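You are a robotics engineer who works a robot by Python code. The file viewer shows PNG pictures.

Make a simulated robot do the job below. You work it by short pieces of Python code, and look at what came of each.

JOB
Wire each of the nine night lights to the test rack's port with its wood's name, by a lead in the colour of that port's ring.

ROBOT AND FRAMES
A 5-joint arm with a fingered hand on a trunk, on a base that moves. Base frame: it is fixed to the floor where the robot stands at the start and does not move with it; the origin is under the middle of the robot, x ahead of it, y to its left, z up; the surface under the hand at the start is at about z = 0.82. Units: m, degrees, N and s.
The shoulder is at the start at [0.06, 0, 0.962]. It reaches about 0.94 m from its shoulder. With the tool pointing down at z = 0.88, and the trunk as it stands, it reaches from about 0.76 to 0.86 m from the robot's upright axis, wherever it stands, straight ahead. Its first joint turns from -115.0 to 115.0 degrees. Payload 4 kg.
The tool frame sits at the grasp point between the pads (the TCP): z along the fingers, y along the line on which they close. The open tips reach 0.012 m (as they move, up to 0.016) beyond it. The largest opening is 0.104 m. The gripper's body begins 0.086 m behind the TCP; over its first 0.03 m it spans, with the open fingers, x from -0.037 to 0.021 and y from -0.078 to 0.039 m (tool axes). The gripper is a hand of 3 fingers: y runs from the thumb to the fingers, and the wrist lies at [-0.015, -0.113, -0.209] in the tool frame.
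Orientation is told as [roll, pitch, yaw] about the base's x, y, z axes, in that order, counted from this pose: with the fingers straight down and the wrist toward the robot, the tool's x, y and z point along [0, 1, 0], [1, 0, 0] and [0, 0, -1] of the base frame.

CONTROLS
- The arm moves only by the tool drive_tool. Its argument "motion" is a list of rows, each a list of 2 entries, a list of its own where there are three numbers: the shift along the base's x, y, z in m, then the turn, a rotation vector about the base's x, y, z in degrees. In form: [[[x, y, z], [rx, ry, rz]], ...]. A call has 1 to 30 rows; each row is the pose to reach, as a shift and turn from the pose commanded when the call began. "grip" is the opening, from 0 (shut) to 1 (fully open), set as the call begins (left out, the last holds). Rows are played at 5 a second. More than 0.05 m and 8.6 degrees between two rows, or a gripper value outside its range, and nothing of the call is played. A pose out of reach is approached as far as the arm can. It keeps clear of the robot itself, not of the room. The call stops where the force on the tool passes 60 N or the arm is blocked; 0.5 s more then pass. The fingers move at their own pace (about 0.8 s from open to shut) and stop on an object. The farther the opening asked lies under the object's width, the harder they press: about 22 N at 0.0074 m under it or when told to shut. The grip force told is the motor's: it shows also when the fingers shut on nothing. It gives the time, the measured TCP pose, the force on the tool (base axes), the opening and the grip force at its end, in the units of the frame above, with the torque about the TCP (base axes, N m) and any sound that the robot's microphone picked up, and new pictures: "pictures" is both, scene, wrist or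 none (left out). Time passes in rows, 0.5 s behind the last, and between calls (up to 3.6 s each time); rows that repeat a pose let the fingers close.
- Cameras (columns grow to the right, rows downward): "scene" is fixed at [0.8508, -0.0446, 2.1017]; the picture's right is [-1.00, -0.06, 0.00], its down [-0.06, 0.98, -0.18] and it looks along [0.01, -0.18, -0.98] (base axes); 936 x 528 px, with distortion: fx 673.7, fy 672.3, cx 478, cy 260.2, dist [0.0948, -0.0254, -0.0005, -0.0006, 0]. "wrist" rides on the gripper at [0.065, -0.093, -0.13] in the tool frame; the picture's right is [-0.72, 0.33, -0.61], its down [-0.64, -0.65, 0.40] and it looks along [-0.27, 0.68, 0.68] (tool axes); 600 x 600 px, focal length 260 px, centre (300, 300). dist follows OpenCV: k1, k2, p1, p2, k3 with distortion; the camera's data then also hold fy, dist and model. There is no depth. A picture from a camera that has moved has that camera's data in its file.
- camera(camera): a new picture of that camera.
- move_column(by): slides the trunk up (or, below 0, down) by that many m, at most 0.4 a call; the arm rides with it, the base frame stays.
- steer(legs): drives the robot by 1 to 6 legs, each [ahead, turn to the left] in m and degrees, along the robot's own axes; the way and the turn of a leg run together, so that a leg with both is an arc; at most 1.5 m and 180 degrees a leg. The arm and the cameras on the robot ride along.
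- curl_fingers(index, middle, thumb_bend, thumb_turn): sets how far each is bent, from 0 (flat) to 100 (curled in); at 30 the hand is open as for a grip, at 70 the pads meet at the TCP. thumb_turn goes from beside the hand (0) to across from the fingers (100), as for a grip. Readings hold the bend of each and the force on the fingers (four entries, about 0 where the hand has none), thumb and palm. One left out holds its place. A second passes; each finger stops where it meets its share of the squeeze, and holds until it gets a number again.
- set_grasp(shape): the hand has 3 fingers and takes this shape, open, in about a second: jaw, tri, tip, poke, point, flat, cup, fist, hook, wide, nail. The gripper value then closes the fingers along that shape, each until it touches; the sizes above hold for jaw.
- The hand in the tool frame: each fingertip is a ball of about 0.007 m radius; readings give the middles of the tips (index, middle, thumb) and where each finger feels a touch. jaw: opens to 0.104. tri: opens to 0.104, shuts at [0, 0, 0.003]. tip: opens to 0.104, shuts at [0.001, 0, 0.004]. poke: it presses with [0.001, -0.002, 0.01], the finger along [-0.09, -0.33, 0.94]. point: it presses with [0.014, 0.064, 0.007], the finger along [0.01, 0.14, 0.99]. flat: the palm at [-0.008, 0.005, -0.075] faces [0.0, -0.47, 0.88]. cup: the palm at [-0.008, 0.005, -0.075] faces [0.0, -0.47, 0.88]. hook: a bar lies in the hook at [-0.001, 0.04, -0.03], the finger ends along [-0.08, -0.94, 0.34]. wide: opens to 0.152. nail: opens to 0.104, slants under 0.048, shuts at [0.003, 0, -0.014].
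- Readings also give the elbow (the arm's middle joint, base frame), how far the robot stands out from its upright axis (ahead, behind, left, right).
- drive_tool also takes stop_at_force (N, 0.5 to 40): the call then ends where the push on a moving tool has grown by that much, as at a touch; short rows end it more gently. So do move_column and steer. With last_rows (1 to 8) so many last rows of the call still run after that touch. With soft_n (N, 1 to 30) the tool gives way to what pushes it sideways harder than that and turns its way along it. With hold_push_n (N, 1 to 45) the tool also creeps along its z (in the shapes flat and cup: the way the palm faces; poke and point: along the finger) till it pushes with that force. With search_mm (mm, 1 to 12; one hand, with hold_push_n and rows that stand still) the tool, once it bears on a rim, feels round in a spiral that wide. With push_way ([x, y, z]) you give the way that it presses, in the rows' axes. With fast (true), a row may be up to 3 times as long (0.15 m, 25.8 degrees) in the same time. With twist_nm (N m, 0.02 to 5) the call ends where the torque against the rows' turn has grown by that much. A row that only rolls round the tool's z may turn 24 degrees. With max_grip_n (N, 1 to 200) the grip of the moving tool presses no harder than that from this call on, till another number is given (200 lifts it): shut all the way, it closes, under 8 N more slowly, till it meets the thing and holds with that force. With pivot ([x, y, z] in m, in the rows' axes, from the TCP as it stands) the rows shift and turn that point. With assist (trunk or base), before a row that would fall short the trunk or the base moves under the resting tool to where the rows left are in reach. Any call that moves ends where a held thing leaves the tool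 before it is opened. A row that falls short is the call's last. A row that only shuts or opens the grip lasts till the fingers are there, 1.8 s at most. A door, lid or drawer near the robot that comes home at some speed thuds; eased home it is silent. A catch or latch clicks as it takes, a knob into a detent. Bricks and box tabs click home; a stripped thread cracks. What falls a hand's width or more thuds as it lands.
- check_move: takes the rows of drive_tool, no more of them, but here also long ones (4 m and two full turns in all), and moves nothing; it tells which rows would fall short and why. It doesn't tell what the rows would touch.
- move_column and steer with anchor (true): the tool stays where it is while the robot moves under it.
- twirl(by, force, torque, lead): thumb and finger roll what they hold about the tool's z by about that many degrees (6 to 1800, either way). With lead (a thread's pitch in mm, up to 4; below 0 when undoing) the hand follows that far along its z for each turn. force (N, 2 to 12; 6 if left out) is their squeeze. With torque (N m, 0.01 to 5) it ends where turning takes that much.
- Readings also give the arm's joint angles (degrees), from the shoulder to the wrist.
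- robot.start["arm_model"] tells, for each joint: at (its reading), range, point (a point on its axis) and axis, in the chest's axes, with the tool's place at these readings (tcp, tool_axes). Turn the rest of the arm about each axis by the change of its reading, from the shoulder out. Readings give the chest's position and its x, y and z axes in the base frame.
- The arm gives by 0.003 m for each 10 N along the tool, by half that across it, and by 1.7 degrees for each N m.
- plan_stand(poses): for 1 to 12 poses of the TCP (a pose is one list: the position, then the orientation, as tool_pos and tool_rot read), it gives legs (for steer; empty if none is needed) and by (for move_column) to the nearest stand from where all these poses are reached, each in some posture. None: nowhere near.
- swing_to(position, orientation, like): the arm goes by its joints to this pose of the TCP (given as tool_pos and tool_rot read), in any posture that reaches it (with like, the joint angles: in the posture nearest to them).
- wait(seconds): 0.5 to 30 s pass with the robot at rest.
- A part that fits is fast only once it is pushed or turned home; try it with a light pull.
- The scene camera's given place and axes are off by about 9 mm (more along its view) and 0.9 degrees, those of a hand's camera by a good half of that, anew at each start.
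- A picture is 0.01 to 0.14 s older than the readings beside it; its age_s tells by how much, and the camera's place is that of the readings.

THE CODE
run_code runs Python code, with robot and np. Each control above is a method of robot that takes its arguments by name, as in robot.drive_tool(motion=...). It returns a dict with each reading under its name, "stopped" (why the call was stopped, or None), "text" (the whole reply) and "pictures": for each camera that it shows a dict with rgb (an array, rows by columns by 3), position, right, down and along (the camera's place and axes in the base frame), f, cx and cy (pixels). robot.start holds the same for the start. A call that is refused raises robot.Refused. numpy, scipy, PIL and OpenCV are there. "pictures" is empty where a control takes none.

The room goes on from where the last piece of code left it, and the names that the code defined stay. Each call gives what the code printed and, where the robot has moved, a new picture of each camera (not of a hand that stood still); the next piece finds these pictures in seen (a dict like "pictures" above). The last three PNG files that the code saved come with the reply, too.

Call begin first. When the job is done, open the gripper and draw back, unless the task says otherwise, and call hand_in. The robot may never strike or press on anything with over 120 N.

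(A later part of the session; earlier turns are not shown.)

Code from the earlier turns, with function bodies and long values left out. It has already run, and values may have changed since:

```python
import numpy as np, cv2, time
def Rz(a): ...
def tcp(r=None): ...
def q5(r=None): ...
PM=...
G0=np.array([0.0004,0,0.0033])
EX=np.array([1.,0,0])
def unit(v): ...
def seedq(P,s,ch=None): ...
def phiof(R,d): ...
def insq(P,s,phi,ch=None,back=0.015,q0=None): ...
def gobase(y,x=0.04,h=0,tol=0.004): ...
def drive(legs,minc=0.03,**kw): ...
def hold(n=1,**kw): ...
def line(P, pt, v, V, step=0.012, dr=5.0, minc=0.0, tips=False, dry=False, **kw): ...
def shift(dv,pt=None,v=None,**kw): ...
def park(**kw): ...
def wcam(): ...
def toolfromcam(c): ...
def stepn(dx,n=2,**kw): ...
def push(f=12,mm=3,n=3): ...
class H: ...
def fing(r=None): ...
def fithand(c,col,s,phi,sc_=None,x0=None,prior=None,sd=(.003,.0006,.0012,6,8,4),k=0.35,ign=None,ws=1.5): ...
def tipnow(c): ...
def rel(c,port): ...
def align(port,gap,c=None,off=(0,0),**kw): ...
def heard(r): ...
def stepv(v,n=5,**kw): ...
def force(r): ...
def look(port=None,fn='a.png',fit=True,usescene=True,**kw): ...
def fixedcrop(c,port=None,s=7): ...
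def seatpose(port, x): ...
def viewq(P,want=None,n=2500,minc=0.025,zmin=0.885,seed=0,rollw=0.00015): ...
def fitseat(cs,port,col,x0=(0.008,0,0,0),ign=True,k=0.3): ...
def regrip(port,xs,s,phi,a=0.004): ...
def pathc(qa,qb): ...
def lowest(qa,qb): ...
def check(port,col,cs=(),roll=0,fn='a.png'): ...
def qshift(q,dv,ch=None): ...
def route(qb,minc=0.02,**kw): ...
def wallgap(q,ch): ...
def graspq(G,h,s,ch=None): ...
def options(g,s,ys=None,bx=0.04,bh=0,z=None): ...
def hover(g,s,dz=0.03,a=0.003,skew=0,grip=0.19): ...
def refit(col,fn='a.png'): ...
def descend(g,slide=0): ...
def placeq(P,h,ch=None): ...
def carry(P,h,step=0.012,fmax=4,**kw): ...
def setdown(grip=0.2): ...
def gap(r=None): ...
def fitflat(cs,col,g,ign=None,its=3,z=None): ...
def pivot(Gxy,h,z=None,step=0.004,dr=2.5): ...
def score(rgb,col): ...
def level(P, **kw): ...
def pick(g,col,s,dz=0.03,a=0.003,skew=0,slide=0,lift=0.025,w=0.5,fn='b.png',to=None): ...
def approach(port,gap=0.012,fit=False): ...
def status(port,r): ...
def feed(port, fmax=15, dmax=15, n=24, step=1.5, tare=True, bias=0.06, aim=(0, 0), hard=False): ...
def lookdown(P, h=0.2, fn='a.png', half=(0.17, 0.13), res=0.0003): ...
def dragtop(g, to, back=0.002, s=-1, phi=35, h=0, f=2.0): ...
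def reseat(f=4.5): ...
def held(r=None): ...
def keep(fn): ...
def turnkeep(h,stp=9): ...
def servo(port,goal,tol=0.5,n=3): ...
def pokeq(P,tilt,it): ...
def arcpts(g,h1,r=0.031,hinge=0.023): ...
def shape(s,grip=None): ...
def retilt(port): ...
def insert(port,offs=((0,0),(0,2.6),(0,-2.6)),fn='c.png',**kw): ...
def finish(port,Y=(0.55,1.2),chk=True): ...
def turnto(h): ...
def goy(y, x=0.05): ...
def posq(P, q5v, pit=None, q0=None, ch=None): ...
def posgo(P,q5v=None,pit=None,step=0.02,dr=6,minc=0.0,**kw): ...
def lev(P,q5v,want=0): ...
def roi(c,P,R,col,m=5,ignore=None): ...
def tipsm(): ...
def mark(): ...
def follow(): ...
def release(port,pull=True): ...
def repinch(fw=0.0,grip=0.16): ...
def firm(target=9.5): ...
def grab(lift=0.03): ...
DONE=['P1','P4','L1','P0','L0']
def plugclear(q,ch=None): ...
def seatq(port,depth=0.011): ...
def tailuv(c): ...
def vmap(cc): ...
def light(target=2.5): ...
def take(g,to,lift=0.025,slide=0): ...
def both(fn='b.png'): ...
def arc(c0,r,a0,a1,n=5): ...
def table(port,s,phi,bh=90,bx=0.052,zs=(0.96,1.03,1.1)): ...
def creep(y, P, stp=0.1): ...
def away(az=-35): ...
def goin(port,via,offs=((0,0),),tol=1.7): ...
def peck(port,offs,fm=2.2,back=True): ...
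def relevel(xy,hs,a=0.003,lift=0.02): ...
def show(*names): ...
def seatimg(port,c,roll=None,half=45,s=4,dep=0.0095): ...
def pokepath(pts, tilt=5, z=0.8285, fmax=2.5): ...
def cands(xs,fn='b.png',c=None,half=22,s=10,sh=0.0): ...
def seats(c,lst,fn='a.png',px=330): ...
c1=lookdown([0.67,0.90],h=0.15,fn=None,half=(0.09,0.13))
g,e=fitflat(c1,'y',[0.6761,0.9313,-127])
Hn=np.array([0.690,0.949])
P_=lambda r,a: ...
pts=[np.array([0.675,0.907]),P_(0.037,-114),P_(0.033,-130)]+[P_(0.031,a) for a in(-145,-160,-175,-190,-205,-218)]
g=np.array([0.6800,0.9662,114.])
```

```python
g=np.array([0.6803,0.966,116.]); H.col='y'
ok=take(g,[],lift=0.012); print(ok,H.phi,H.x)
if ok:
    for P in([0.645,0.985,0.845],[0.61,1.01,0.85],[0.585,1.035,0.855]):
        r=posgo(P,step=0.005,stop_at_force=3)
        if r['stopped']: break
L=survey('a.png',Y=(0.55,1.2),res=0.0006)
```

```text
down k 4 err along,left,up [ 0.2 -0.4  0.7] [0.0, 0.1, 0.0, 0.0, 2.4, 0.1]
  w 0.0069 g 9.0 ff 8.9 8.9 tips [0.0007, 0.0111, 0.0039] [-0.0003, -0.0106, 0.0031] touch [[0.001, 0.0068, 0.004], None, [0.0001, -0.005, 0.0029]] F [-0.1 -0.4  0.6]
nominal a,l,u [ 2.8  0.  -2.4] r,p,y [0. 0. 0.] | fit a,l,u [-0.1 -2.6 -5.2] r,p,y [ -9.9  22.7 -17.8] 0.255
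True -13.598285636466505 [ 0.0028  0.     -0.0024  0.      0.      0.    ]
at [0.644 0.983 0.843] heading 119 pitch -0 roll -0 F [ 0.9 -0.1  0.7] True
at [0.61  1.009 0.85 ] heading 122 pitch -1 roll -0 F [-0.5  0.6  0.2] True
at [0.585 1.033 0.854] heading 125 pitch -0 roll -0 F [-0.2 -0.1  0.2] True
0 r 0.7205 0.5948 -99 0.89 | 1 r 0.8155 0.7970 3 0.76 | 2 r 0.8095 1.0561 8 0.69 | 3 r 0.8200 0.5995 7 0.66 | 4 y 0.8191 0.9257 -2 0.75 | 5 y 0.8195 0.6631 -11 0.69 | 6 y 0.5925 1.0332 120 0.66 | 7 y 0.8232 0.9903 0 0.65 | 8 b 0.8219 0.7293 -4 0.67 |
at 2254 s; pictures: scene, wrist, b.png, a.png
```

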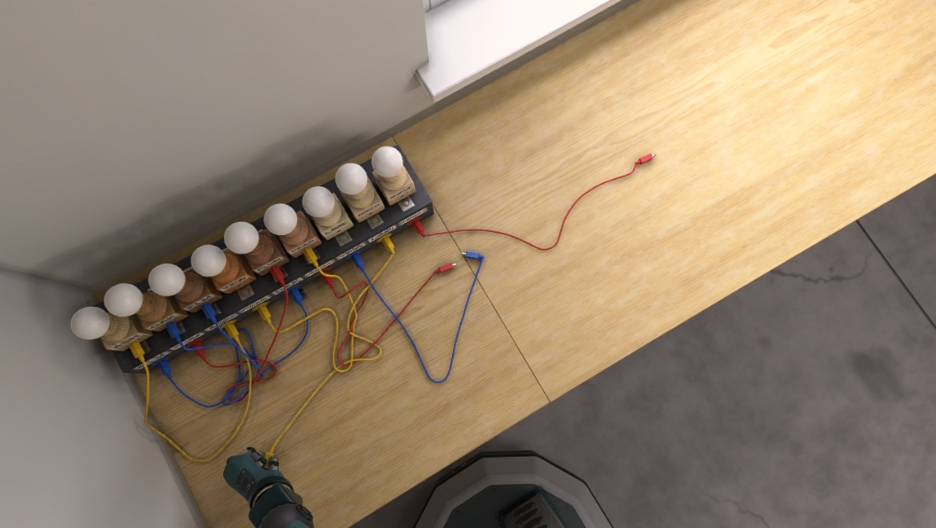

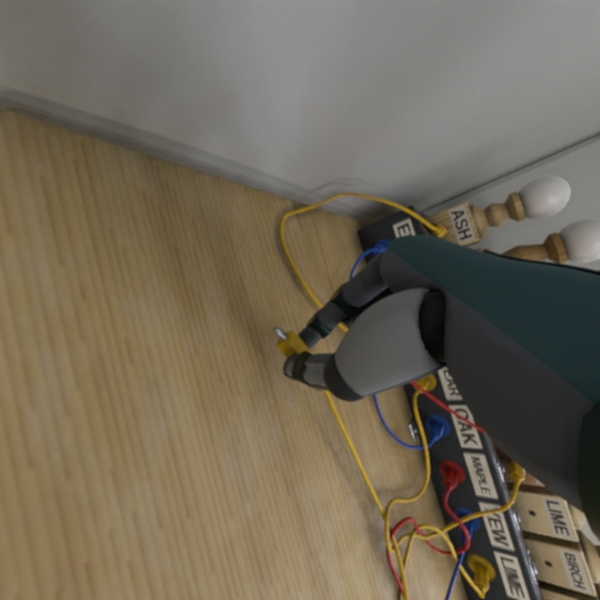

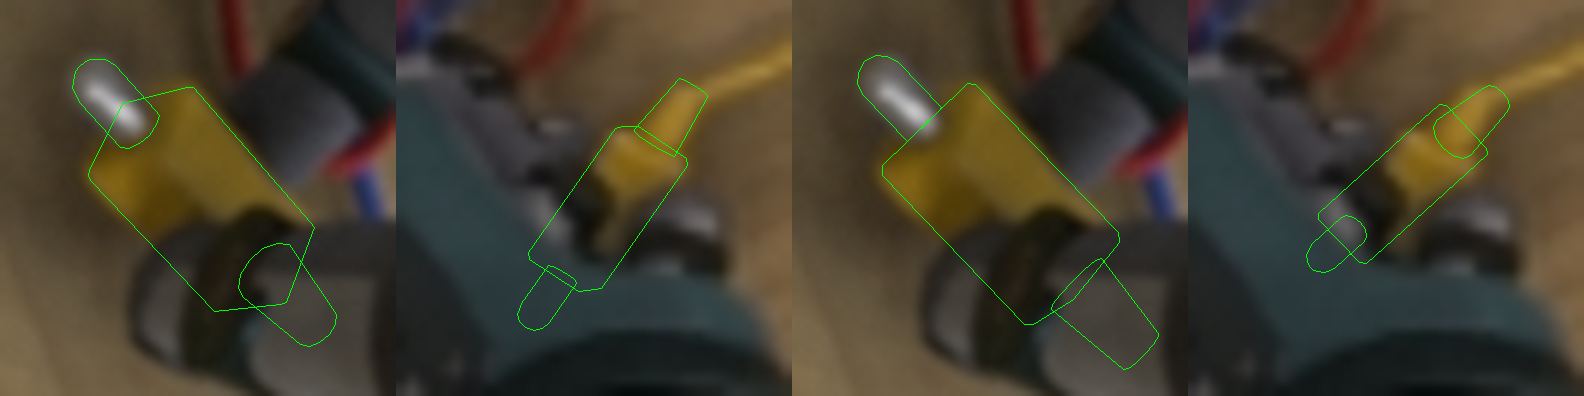

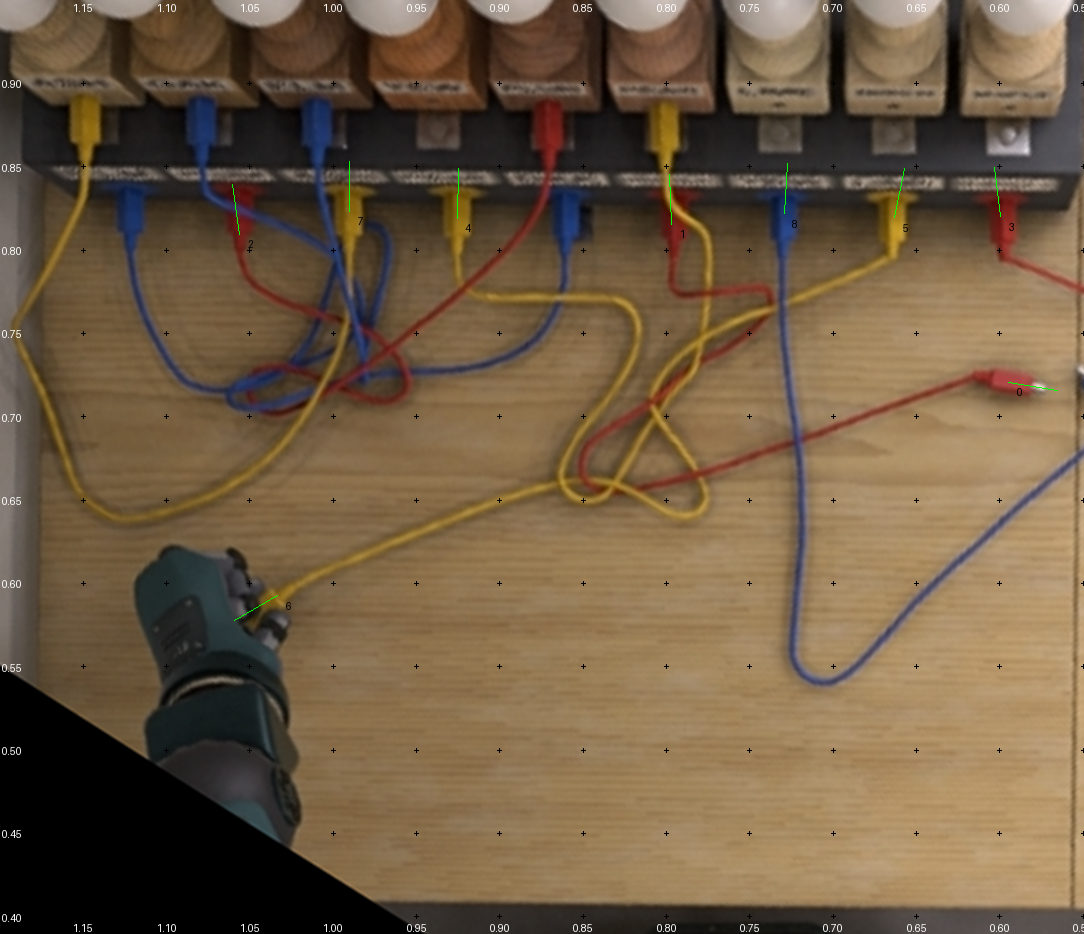

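```python
posgo([0.595,1.0,0.842],step=0.008)
for h in(85,75,68,63): options([0.595,1.0,h],1)
ok=relevel((0.595,1.0),[105,90,78,70,65.5]); firm(9.5); fing()
print(ok,H.phi,H.x)
```

```text
at [0.595 0.999 0.842] heading 121 pitch -0 roll -0 F [0.6 0.2 0. ] True
None (array([ 79.,  40., 114., -13.,  20.]), np.float64(12.4), (0.0161, 'bench', 10))
None (array([ 80.,  41., 117., -19.,  32.]), np.float64(20.9), (0.0156, 'bench', 10))
None (array([ 80.,  41., 119., -26.,  42.]), np.float64(28.2), (0.0149, 'bench', 10))
None (array([ 81.,  43., 122., -33.,  49.]), np.float64(34.4), (0.0142, 'bench', 10))
STOPPED stopped in row 3: the force on the tool changed by as much as was asked; the commanded pose now lies on the row's line, as far along as the tool got
pivot phi -2.0 [0.594  0.9991 0.8301]
  w 0.006 g 3.0 ff 5.4 3.6 tips [0.0015, 0.0111, 0.0048] [-0.0003, -0.0119, 0.0029] touch [[0.0018, 0.009, 0.0065], None, [0.0012, -0.0054, 0.0031]] F [-0.1  0.1  2.6]
pivot phi 8.7 [0.5956 0.9997 0.8293]
  w 0.0064 g 3.1 ff 5.0 3.8 tips [0.0005, 0.0122, 0.0047] [-0.0003, -0.0119, 0.0029] touch [[0.0, 0.0082, 0.0056], None, [0.0, -0.0071, 0.0037]] F [0.6 0.1 2.3]
pivot phi 18.6 [0.5959 0.9996 0.8298]
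  w 0.0065 g 2.7 ff 3.9 6.8 tips [0.0005, 0.0122, 0.0047] [0.0004, -0.0115, 0.0027] touch [[0.0, 0.0076, 0.0051], None, [-0.0029, -0.0089, 0.0075]] F [ 0.  -1.4  5. ]
pivot phi 25.7 [0.5953 1.0001 0.8296]
  w 0.0063 g 2.9 ff 5.1 8.6 tips [0.0005, 0.0122, 0.0047] [0.0004, -0.0115, 0.0027] touch [[-0.0002, 0.0082, 0.0046], None, [-0.0034, -0.0092, 0.0073]] F [ 0.7 -1.8  7.2]
pivot phi 31.9 [0.595  0.9993 0.8301]
  w 0.0069 g 3.7 ff 5.5 10.2 tips [0.0014, 0.0127, 0.0049] [-0.0002, -0.0098, 0.0035] touch [[0.0001, 0.0078, 0.0046], None, [-0.0028, -0.0088, 0.0079]] F [ 0.9 -2.1  8.1]
  w 0.0072 g 8.7 ff 8.9 8.5 tips [0.0006, 0.0113, 0.0037] [0.0013, -0.0107, 0.0033] touch [[0.0005, 0.0067, 0.004], None, [0.0012, -0.0044, 0.003]] F [ 0.4  0.1 -0.4]
nominal a,l,u [ 3.  0. -3.] r,p,y [0. 0. 0.] | fit a,l,u [ 3.2  0.4 -1.5] r,p,y [ 2.8 -3.5  1.4] 0.188
  w 0.0089 g 9.1 ff 8.9 8.7 tips [0.0011, 0.0112, 0.0041] [0.0006, -0.011, 0.0034] touch [[0.0007, 0.0061, 0.0043], None, [0.0006, -0.0057, 0.0033]] F [ 0.3 -0.  -0.2]
True 31.89860374226968 [ 0.003  0.    -0.003  0.     0.     0.   ]
at 2272 s; pictures: scene, wrist, b.png
```

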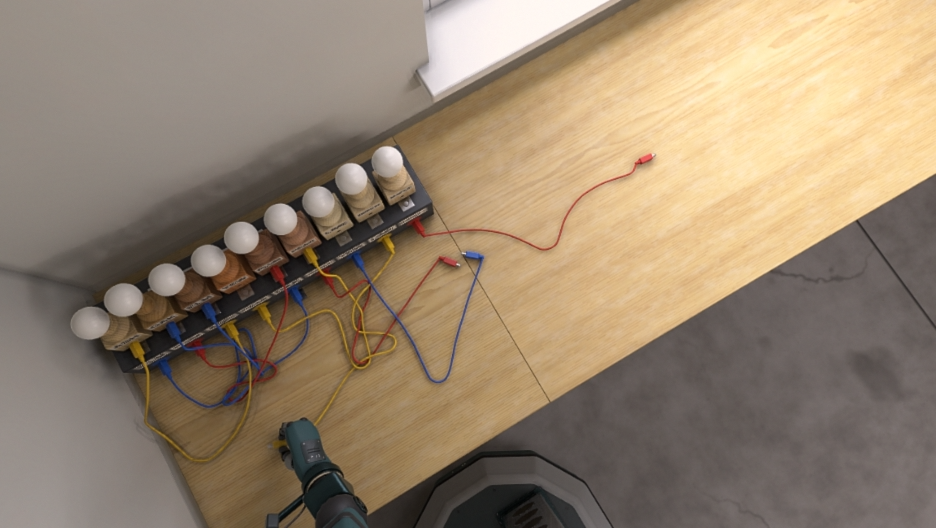

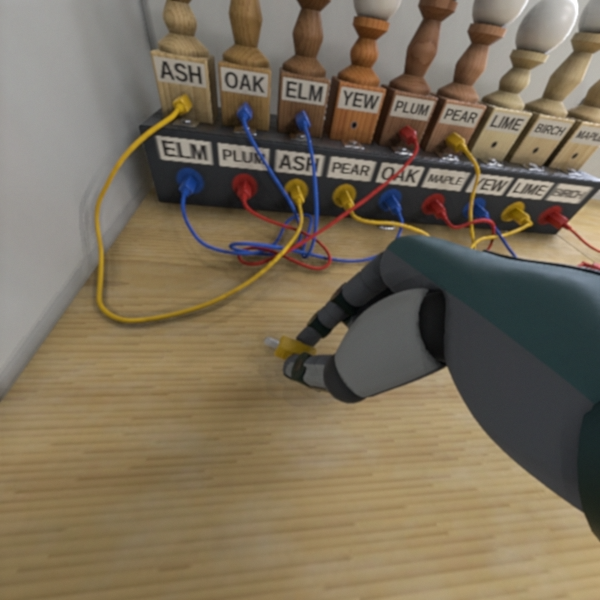

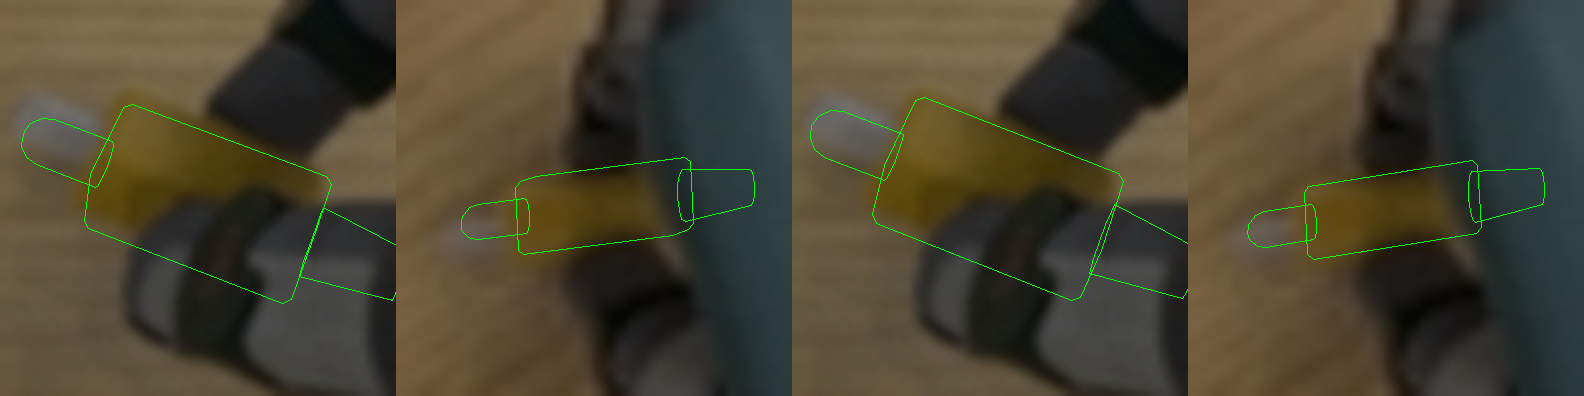

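```python
for h in(58,55,53): options([0.595,1.0,h],1)
p,R=tcp(); G=p+R@G0; shift([0,0,0.8312-G[2]],step=0.004,stop_at_force=3); hold(3,grip=0,max_grip_n=3)
for h in(60,55): pivot((0.595,1.0),h,z=0.8303)
repinch(grip=0.16)
H.x[0]=0.004
ok=grab(0.02); firm(9.5); H.xp=H.x.copy(); both(); print(H.phi)
```

```text
None (array([ 80.,  45., 124., -42.,  57.]), np.float64(42.6), (0.0129, 'bench', 10))
None (array([ 81.,  47., 125., -50.,  62.]), np.float64(48.6), (0.0098, 'bench', 12))
None (array([ 81.,  49., 125., -56.,  66.]), np.float64(53.5), (0.0068, 'bench', 12))
pivot phi 39.1 [0.5953 0.9996 0.8306]
  w 0.0075 g 3.2 ff 3.6 3.4 tips [0.0011, 0.0112, 0.0041] [-0.0004, -0.0115, 0.0031] touch [[0.0005, 0.0058, 0.0033], None, [0.0005, -0.0061, 0.0044]] F [ 0.1 -0.3  0. ]
pivot phi 48.5 [0.5961 0.9994 0.8303]
  w 0.0077 g 3.1 ff 3.7 4.2 tips [0.0011, 0.0112, 0.0041] [0.001, -0.0115, 0.0028] touch [[0.0009, 0.0063, 0.0043], None, [-0.0005, -0.0074, 0.0048]] F [0.7 0.9 2.4]
repinch 0 [0.5951 1.0005 0.8293]
  w 0.0079 g 9.9 ff 8.5 8.6 tips [0.0006, 0.0095, 0.0034] [0.0009, -0.0125, 0.0028] touch [[0.001, 0.0065, 0.003], None, [0.0008, -0.0062, 0.0031]] F [0.8 0.8 0.1]
nominal a,l,u [ 4.   0.  -2.2] r,p,y [0. 0. 0.] | fit a,l,u [ 2.7  1.6 -2.1] r,p,y [3.2 0.7 9.6] 0.121
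48.5
at 2290 s; pictures: scene, wrist, b.png
```

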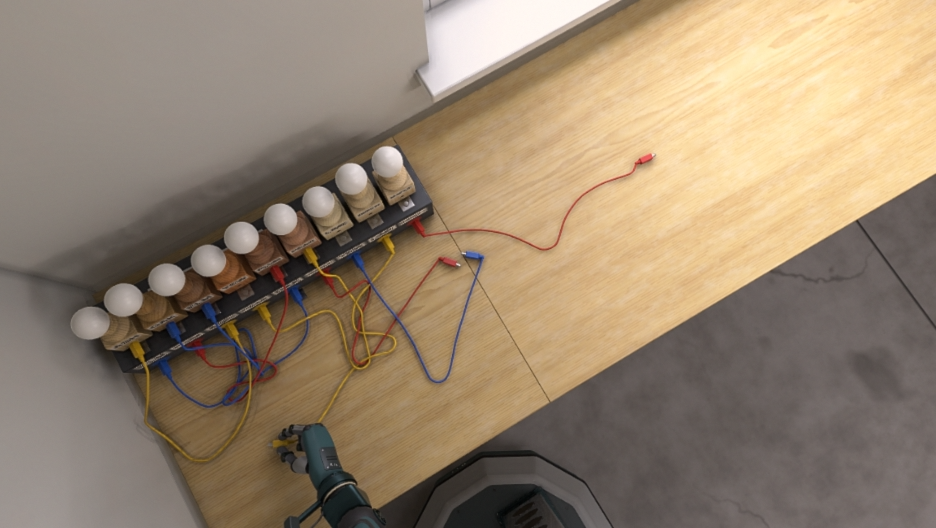

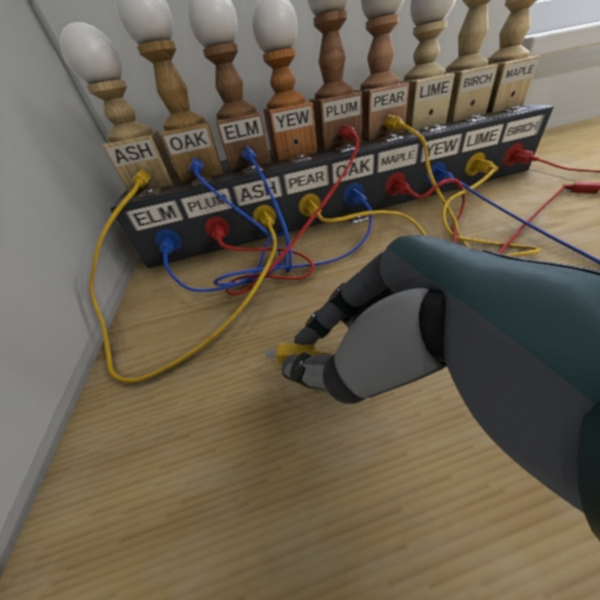

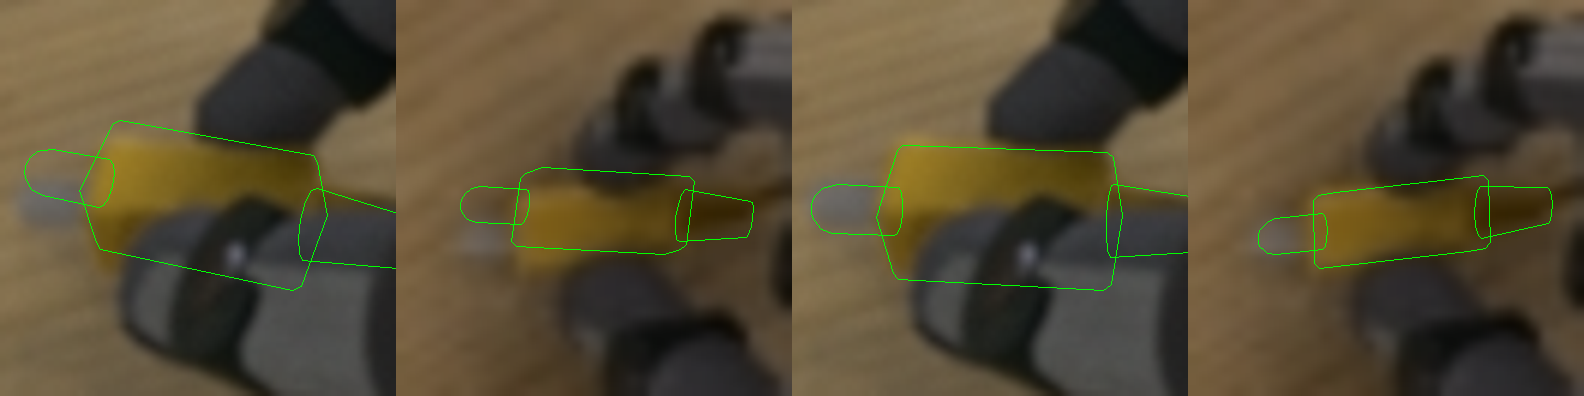

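```python
H.x=H.xh.copy(); H.x[3]=0; H.xp=H.x.copy()
for P in([0.61,0.96,0.90],[0.63,0.90,0.95],[0.68,0.84,0.975],[0.74,0.77,0.975],[0.775,0.72,0.96]):
    r=posgo(P,step=0.008,stop_at_force=3)
    if r['stopped']: break
both(); L=survey('a.png',Y=(0.45,1.1),res=0.0006); seatq('L6')
```

```text
at [0.609 0.961 0.899] heading 61 pitch -1 roll -0 F [0.1 0.4 0.7] True
at [0.631 0.9   0.95 ] heading 54 pitch -1 roll 0 F [ 0.1 -0.1 -0.2] True
at [0.681 0.841 0.975] heading 49 pitch -1 roll 0 F [-0.4  0.8 -1.8] True
at [0.74  0.77  0.975] heading 44 pitch -1 roll 0 F [ 0.1  0.2 -0.2] True
at [0.774 0.72  0.958] heading 41 pitch -1 roll -0 F [ 0.  -0.1 -0.3] True
nominal a,l,u [ 2.7  1.6 -2.1] r,p,y [0.  0.7 9.6] | fit a,l,u [ 1.2  3.4 -4.5] r,p,y [-6.9  7.9 12.8] 0.29
0 r 0.7319 0.5726 -174 0.81 | 1 r 0.8152 0.7971 4 0.77 | 2 r 0.8097 1.0562 8 0.68 | 3 r 0.8200 0.5996 7 0.66 | 4 y 0.8193 0.9257 -1 0.75 | 5 y 0.8233 0.9904 1 0.65 | 6 b 0.7152 0.5377 46 0.88 | 7 b 0.8231 0.8588 -6 0.63 | 
seat q [102.  63.  50.  36. 120.] True (0.0045, 'rack', 10) (0.049, 'L5', 14)
at 2307 s; pictures: scene, wrist, b.png, a.png
```

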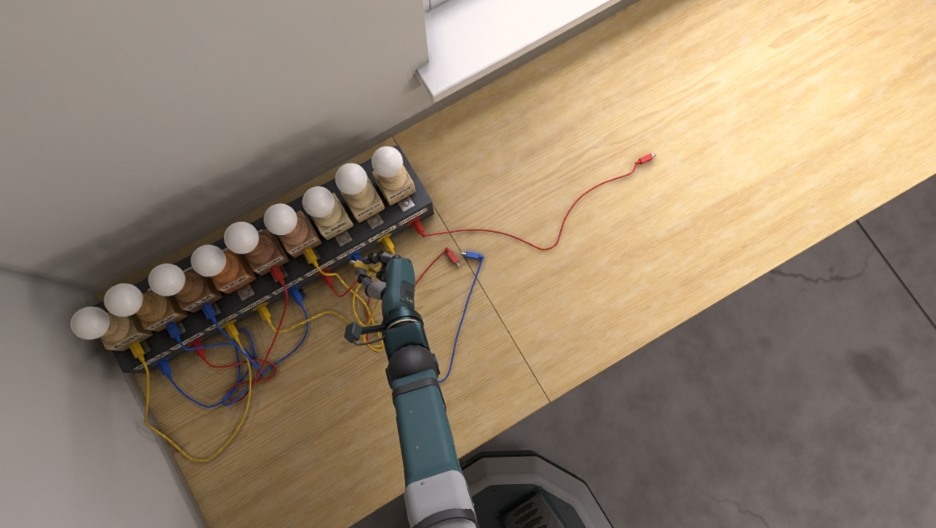

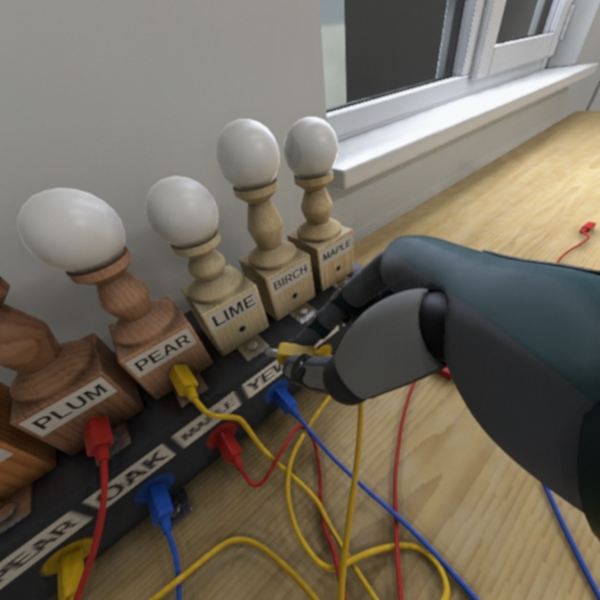

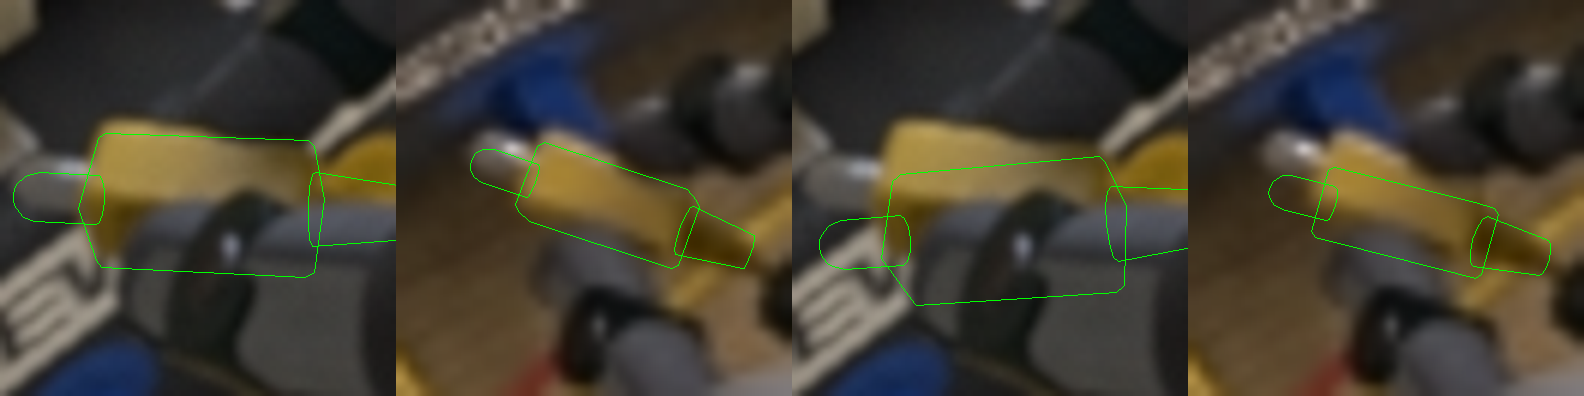

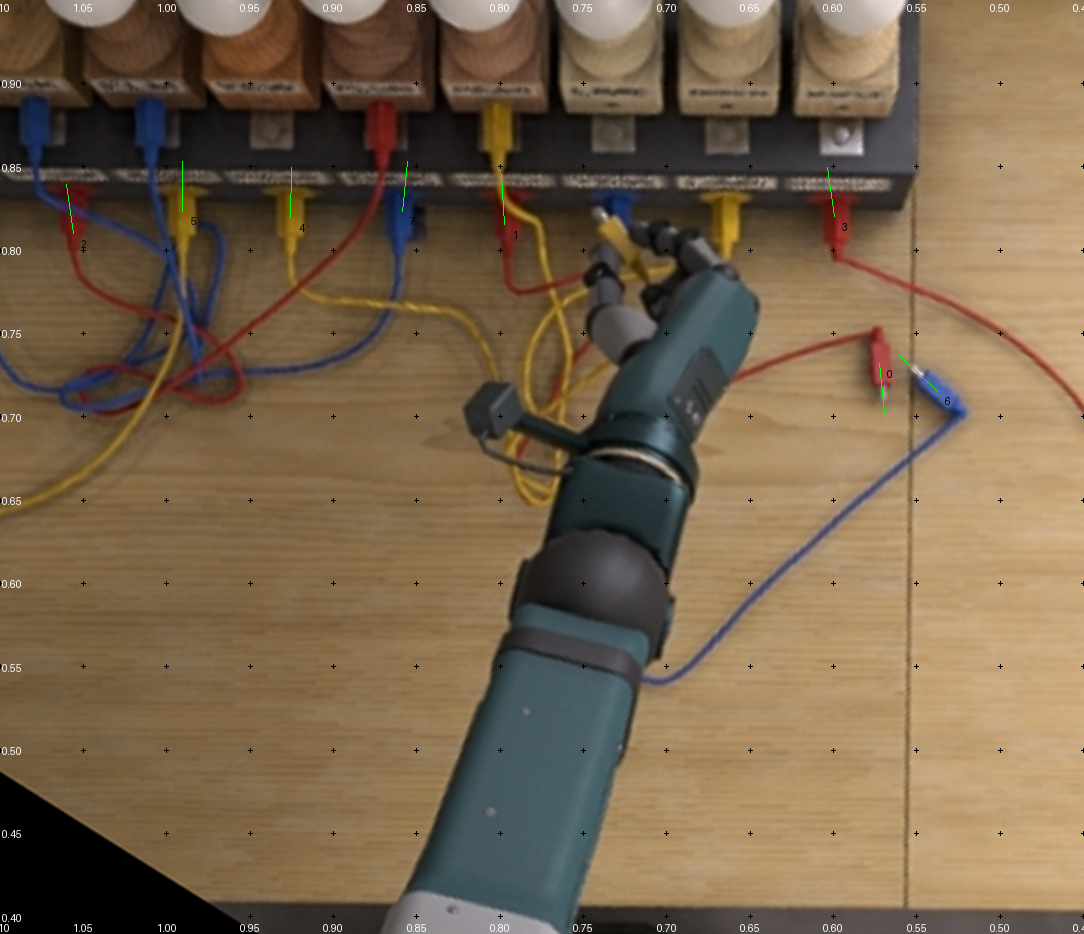

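```python
H.x=np.array([.0028,.0009,-.002,0,0.3,5.5]); H.xp=H.x.copy()
carry([0.785,0.722,0.945],15,step=0.008)
carry([0.805,0.727,0.932],0,step=0.008)
approach('L6',0.012); hold(2); look('L6',fit=False); seatq('L6')
cands([H.x],fn='b.png',sh=0.015,half=34,s=10)
```

```text
carried F [ 0.8 -0.4 -0.6] w 0.0093 
carried F [-0.2  0.2  0.2] w 0.0082 
at port q [102.4  56.5  64.3  25.5 115.2] roll 44
  w 0.0078 g 9.4 ff 8.8 8.6 tips [0.001, 0.0109, 0.0041] [0.0007, -0.0119, 0.0035] touch [[0.0013, 0.0061, 0.0048], None, [0.0012, -0.0074, 0.0028]] F [0.2 0.5 0. ]
tip [-12.2   1.1  -0. ] yaw,pitch [0.  0.4] ['L6', 'L7', 'L8']
seat q [102.  61.  55.  31. 116.] True (0.0052, 'rack', 10) (0.0479, 'L5', 14)
at 2312 s; pictures: scene, wrist, a.png, b.png
```

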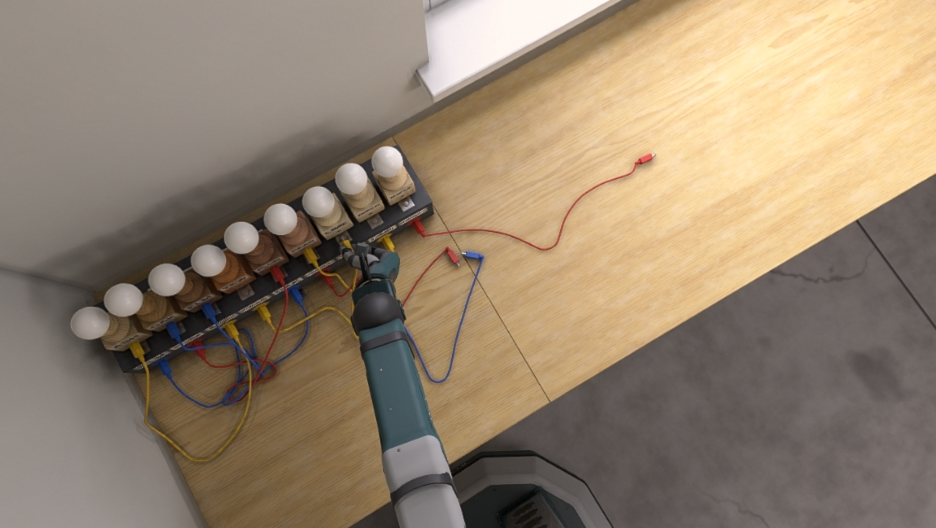

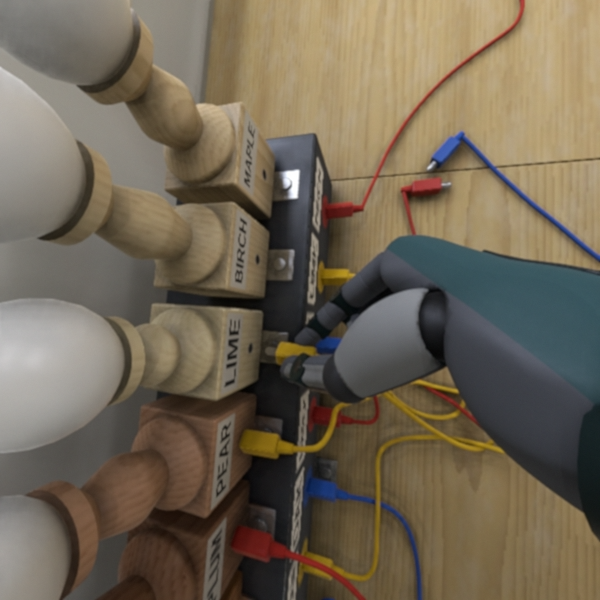

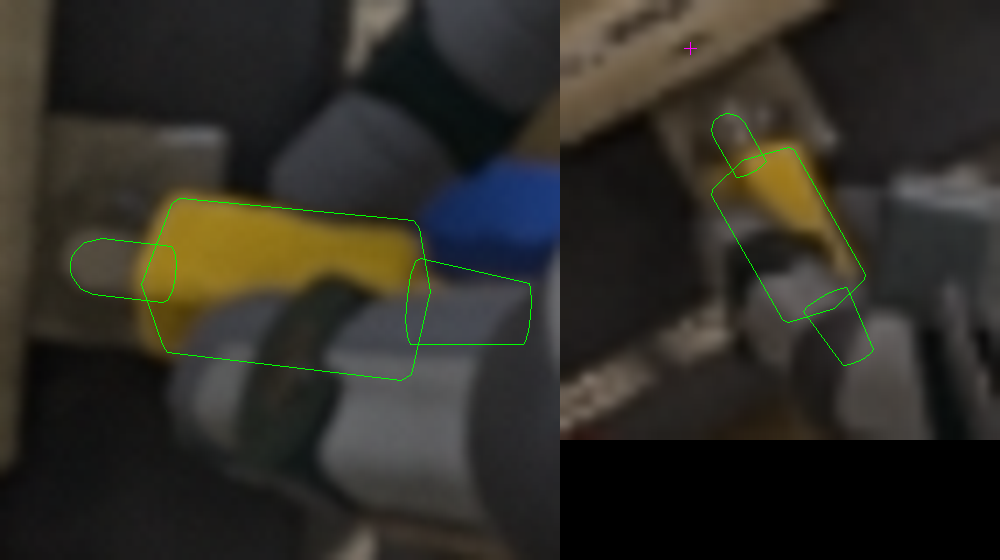

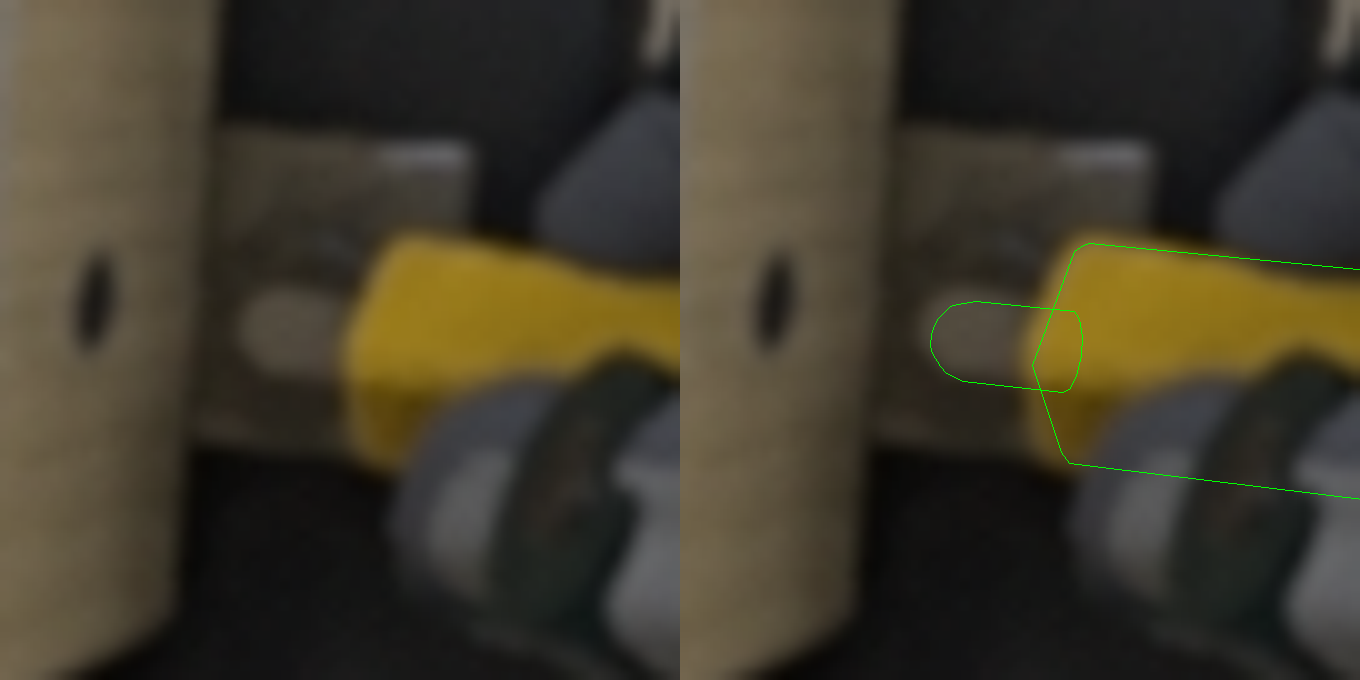

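```python
H.x=np.array([.0034,.0008,-.002,0,-0.5,4.3])
print(insert('L6',offs=((0,0),)))
```

```text
[0. 0.] -1.5(-0.1,0.4) F0.2(-0.1,0.2) t0.4,0.5 | -0.1(0.4,0.3) F0.1(0.0,0.5) t0.8,0.5 | -0.1(0.3,0.2) F-0.0(-0.0,0.1) t0.7,-0.4 | 0.9(-0.3,0.1) F-0.5(0.1,0.0) t1.3,-0.2 | 1.7(-0.1,0.9) F-0.9(-0.1,0.0) t1.6,-0.3 | 3.1(-0.1,-0.9) F-0.3(-0.0,-0.2) t2.9,-0.5
3.0(-0.5,1.5) F-1.6(0.1,-0.2) | 4.1(0.1,-0.6) F-2.7(-0.1,0.5) | 5.5(-0.4,-0.7) F-4.2(-0.7,0.2) | 5.2(1.3,0.7) F-6.1(-1.1,0.1) | 5.1(-0.5,0.9) F-8.0(-1.3,-0.0) | 6.9(0.5,-0.0) F-9.6(-1.6,1.2) | 10.7(1.4,-1.1) F-7.9(-0.6,1.5) {'heard': 'snap'} | 12.0(1.1,-0.2) F-7.9(-0.0,1.4) | 12.3(0.1,0.1) F-11.7(0.4,0.6)
  w 0.008 g 21.4 ff 21.8 22.2 tips [0.001, 0.0087, 0.0042] [0.0005, -0.0108, 0.0014] touch [[0.0006, 0.0046, 0.0032], None, [0.0008, -0.0058, 0.0027]] F [-11.9   0.7   0.3]
SNAP
True
at 2335 s; pictures: scene, wrist, c.png
```

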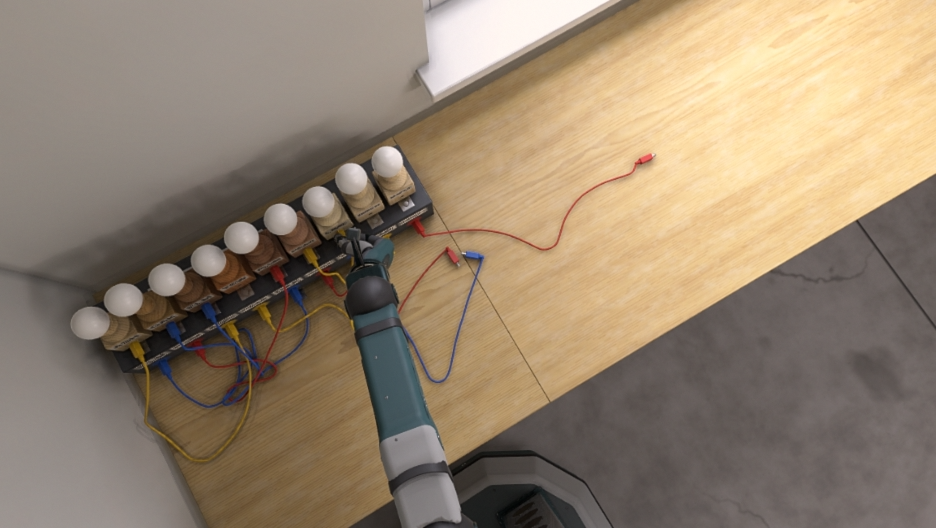

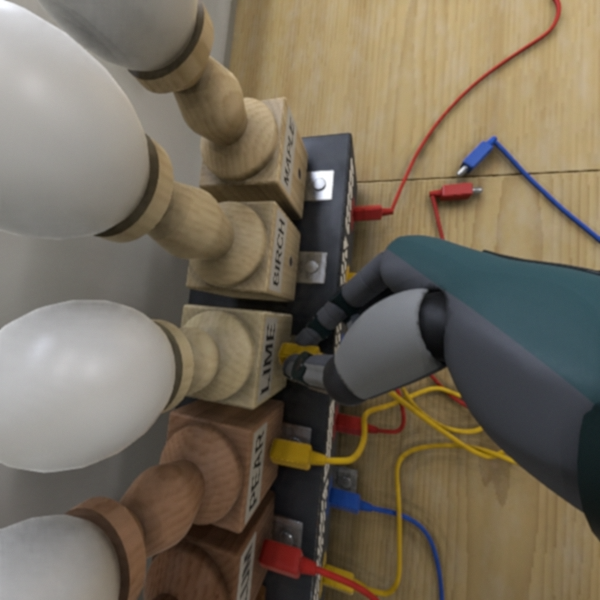

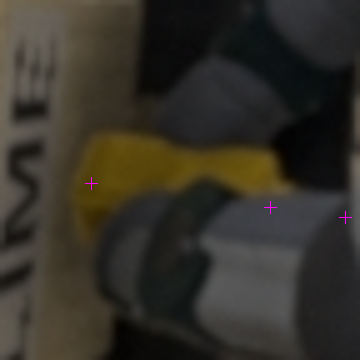

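```python
r=stepv([1.0,0,0],4); print(status('L6',r)[3])
c1=release('L6'); DONE.append('L6')
route(viewq(PM['L6']-0.012*NRM,zmin=0.97)); hold(2); c2=wcam()
seats(c2,[('L6',44),('L5',-36)],px=400)
route([70,5,108,25,q5()[4]]); L=survey('b.png',Y=(0.1,1.0),res=0.0006)
```

```text
12.4(0.0,0.1) F-12.4(0.5,1.8)
light pull [2.6 0.6 1.6] {}
0 r 0.7058 0.1467 -94 0.89 | 1 r 0.7324 0.5718 -176 0.82 | 2 r 0.8152 0.7970 4 0.78 | 3 r 0.8200 0.5996 7 0.67 | 4 y 0.8191 0.9257 -1 0.74 | 5 y 0.7585 0.7779 144 0.68 | 6 y 0.8202 0.6634 -10 0.67 | 7 y 0.7697 0.7701 -35 0.65 | 8 y 0.8232 0.9902 0 0.65 | 9 y 0.7062 0.7985 -183 0.64 | 10 y 0.8084 0.7504 -35 0.64 | 11 b 0.7152 0.5377 46 0.88 | 12 b 0.8214 0.7276 -10 0.65 |
at 2347 s; pictures: scene, wrist, a.png, b.png
```

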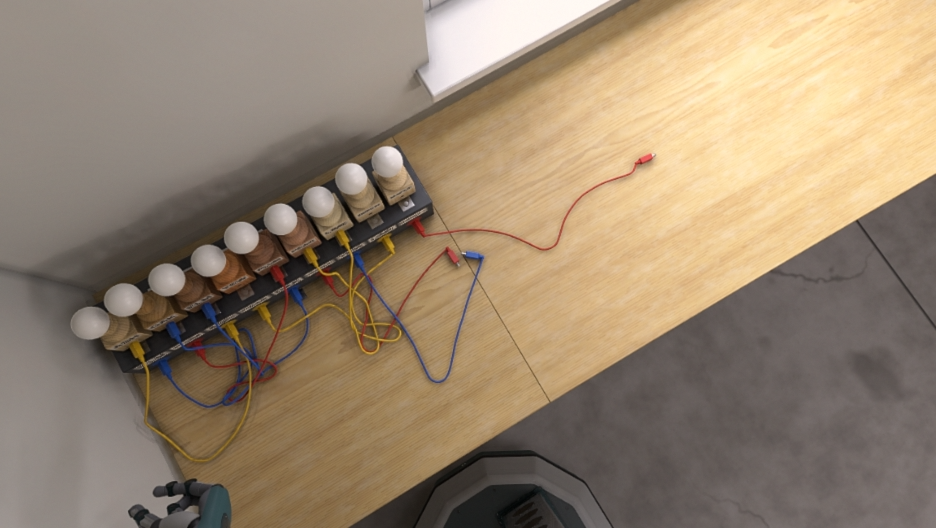

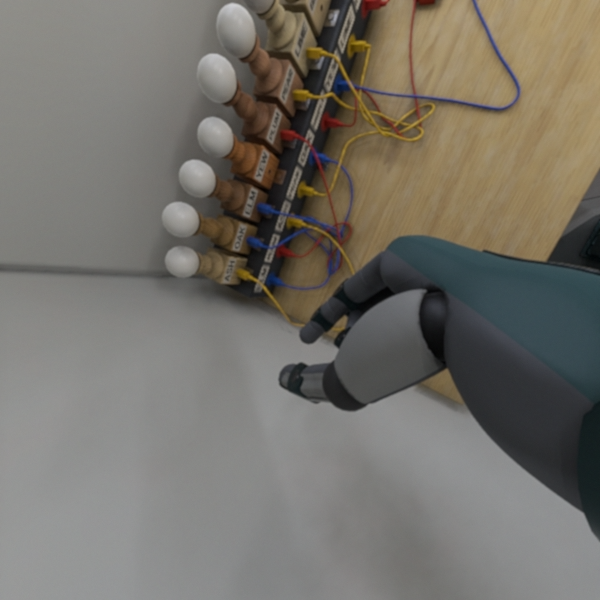

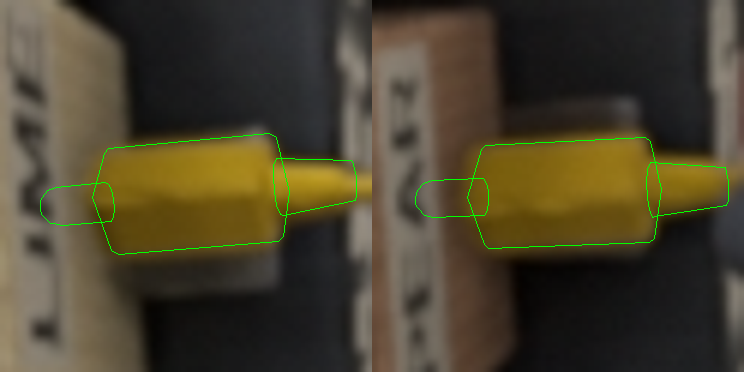

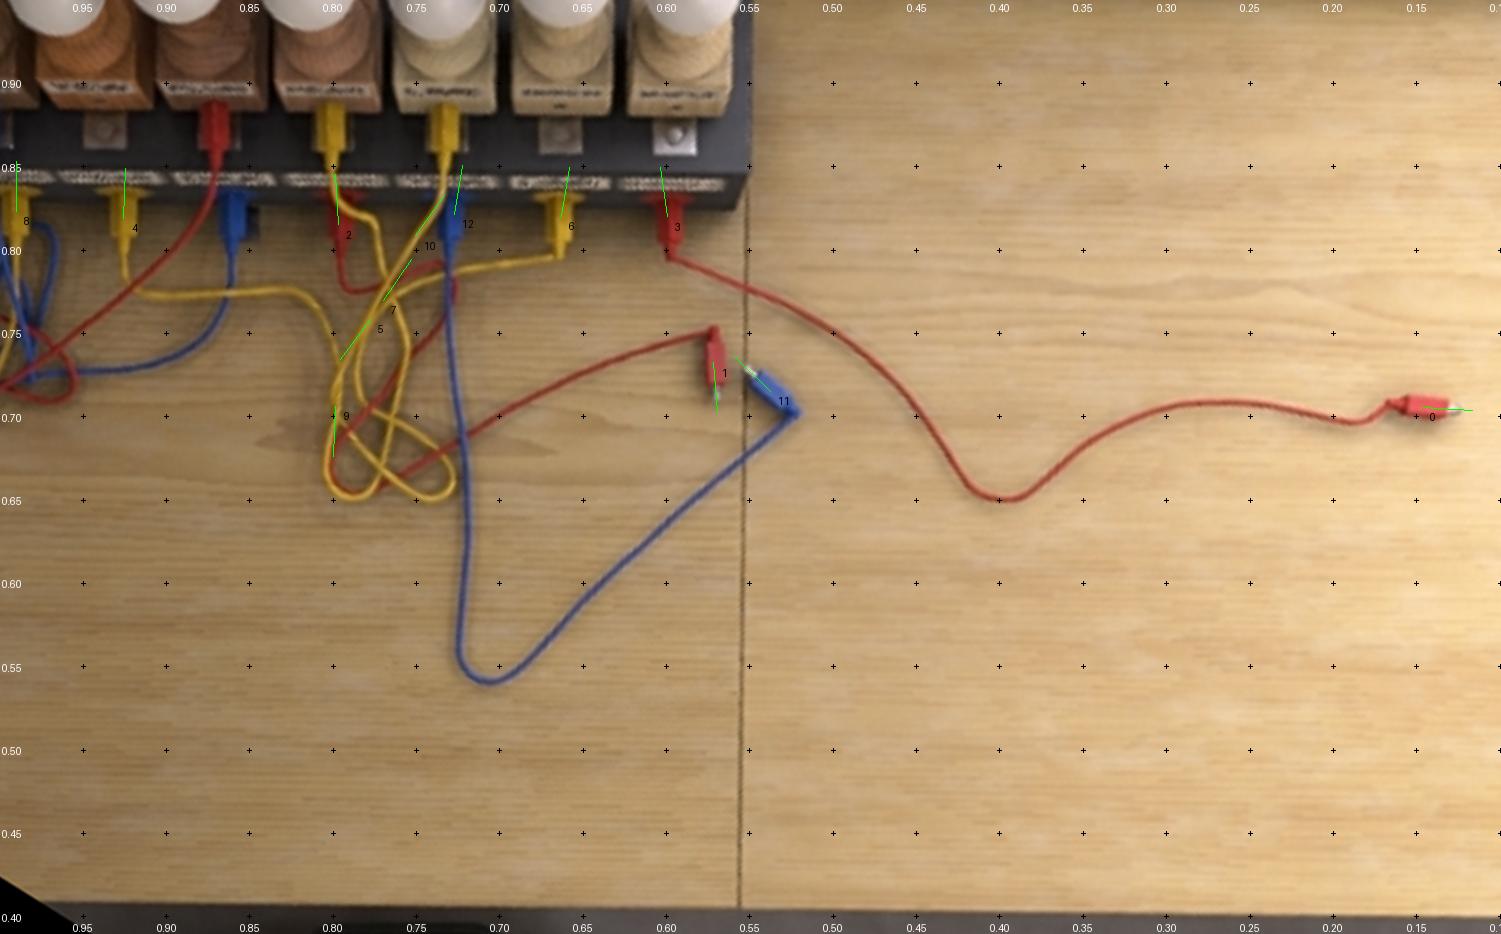

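```python
route([92,10,108,25,0]); goy(0.45); shape('point')
pokepath([(0.726,0.503),(0.752,0.48),(0.775,0.462)],tilt=6)
Hn=np.array([0.7152,0.5377])-0.023*(Rz(46)@EX)[:2]
pts=[P_(0.029,84),P_(0.029,68)]+[P_(0.030,a) for a in(55,40,25,10,-2,-10)]
print(np.round(pts,3))
pokepath(pts,tilt=6)
route([112,10,108,25,0]); L=survey('a.png',Y=(0.3,0.9),res=0.0005)
```

```text
base [ 0.05   0.458 90.014]
down [-0.1 -1.7 -1.1] 0.1 None
end 0.1 [1.1 1.7 0.9] 
[[0.702 0.55 ]
 [0.71  0.548]
 [0.716 0.546]
 [0.722 0.54 ]
 [0.726 0.534]
 [0.729 0.526]
 [0.729 0.52 ]
 [0.729 0.516]]
down [-0.4  0.1  2. ] 0.0 None
end 0.1 [-0.5  0.6 -0.2] 
0 r 0.7324 0.5719 -176 0.81 | 1 r 0.8142 0.7968 3 0.78 | 2 r 0.8203 0.5993 9 0.66 | 3 y 0.7587 0.7780 144 0.7 | 4 y 0.8202 0.6632 -10 0.67 | 5 y 0.8082 0.7507 -35 0.66 | 6 y 0.7697 0.7701 -35 0.65 | 7 y 0.7059 0.7984 -183 0.65 | 8 b 0.7222 0.5029 -27 0.85 | 9 b 0.8215 0.7275 -10 0.64 |
at 2378 s; pictures: scene, wrist, a.png
```

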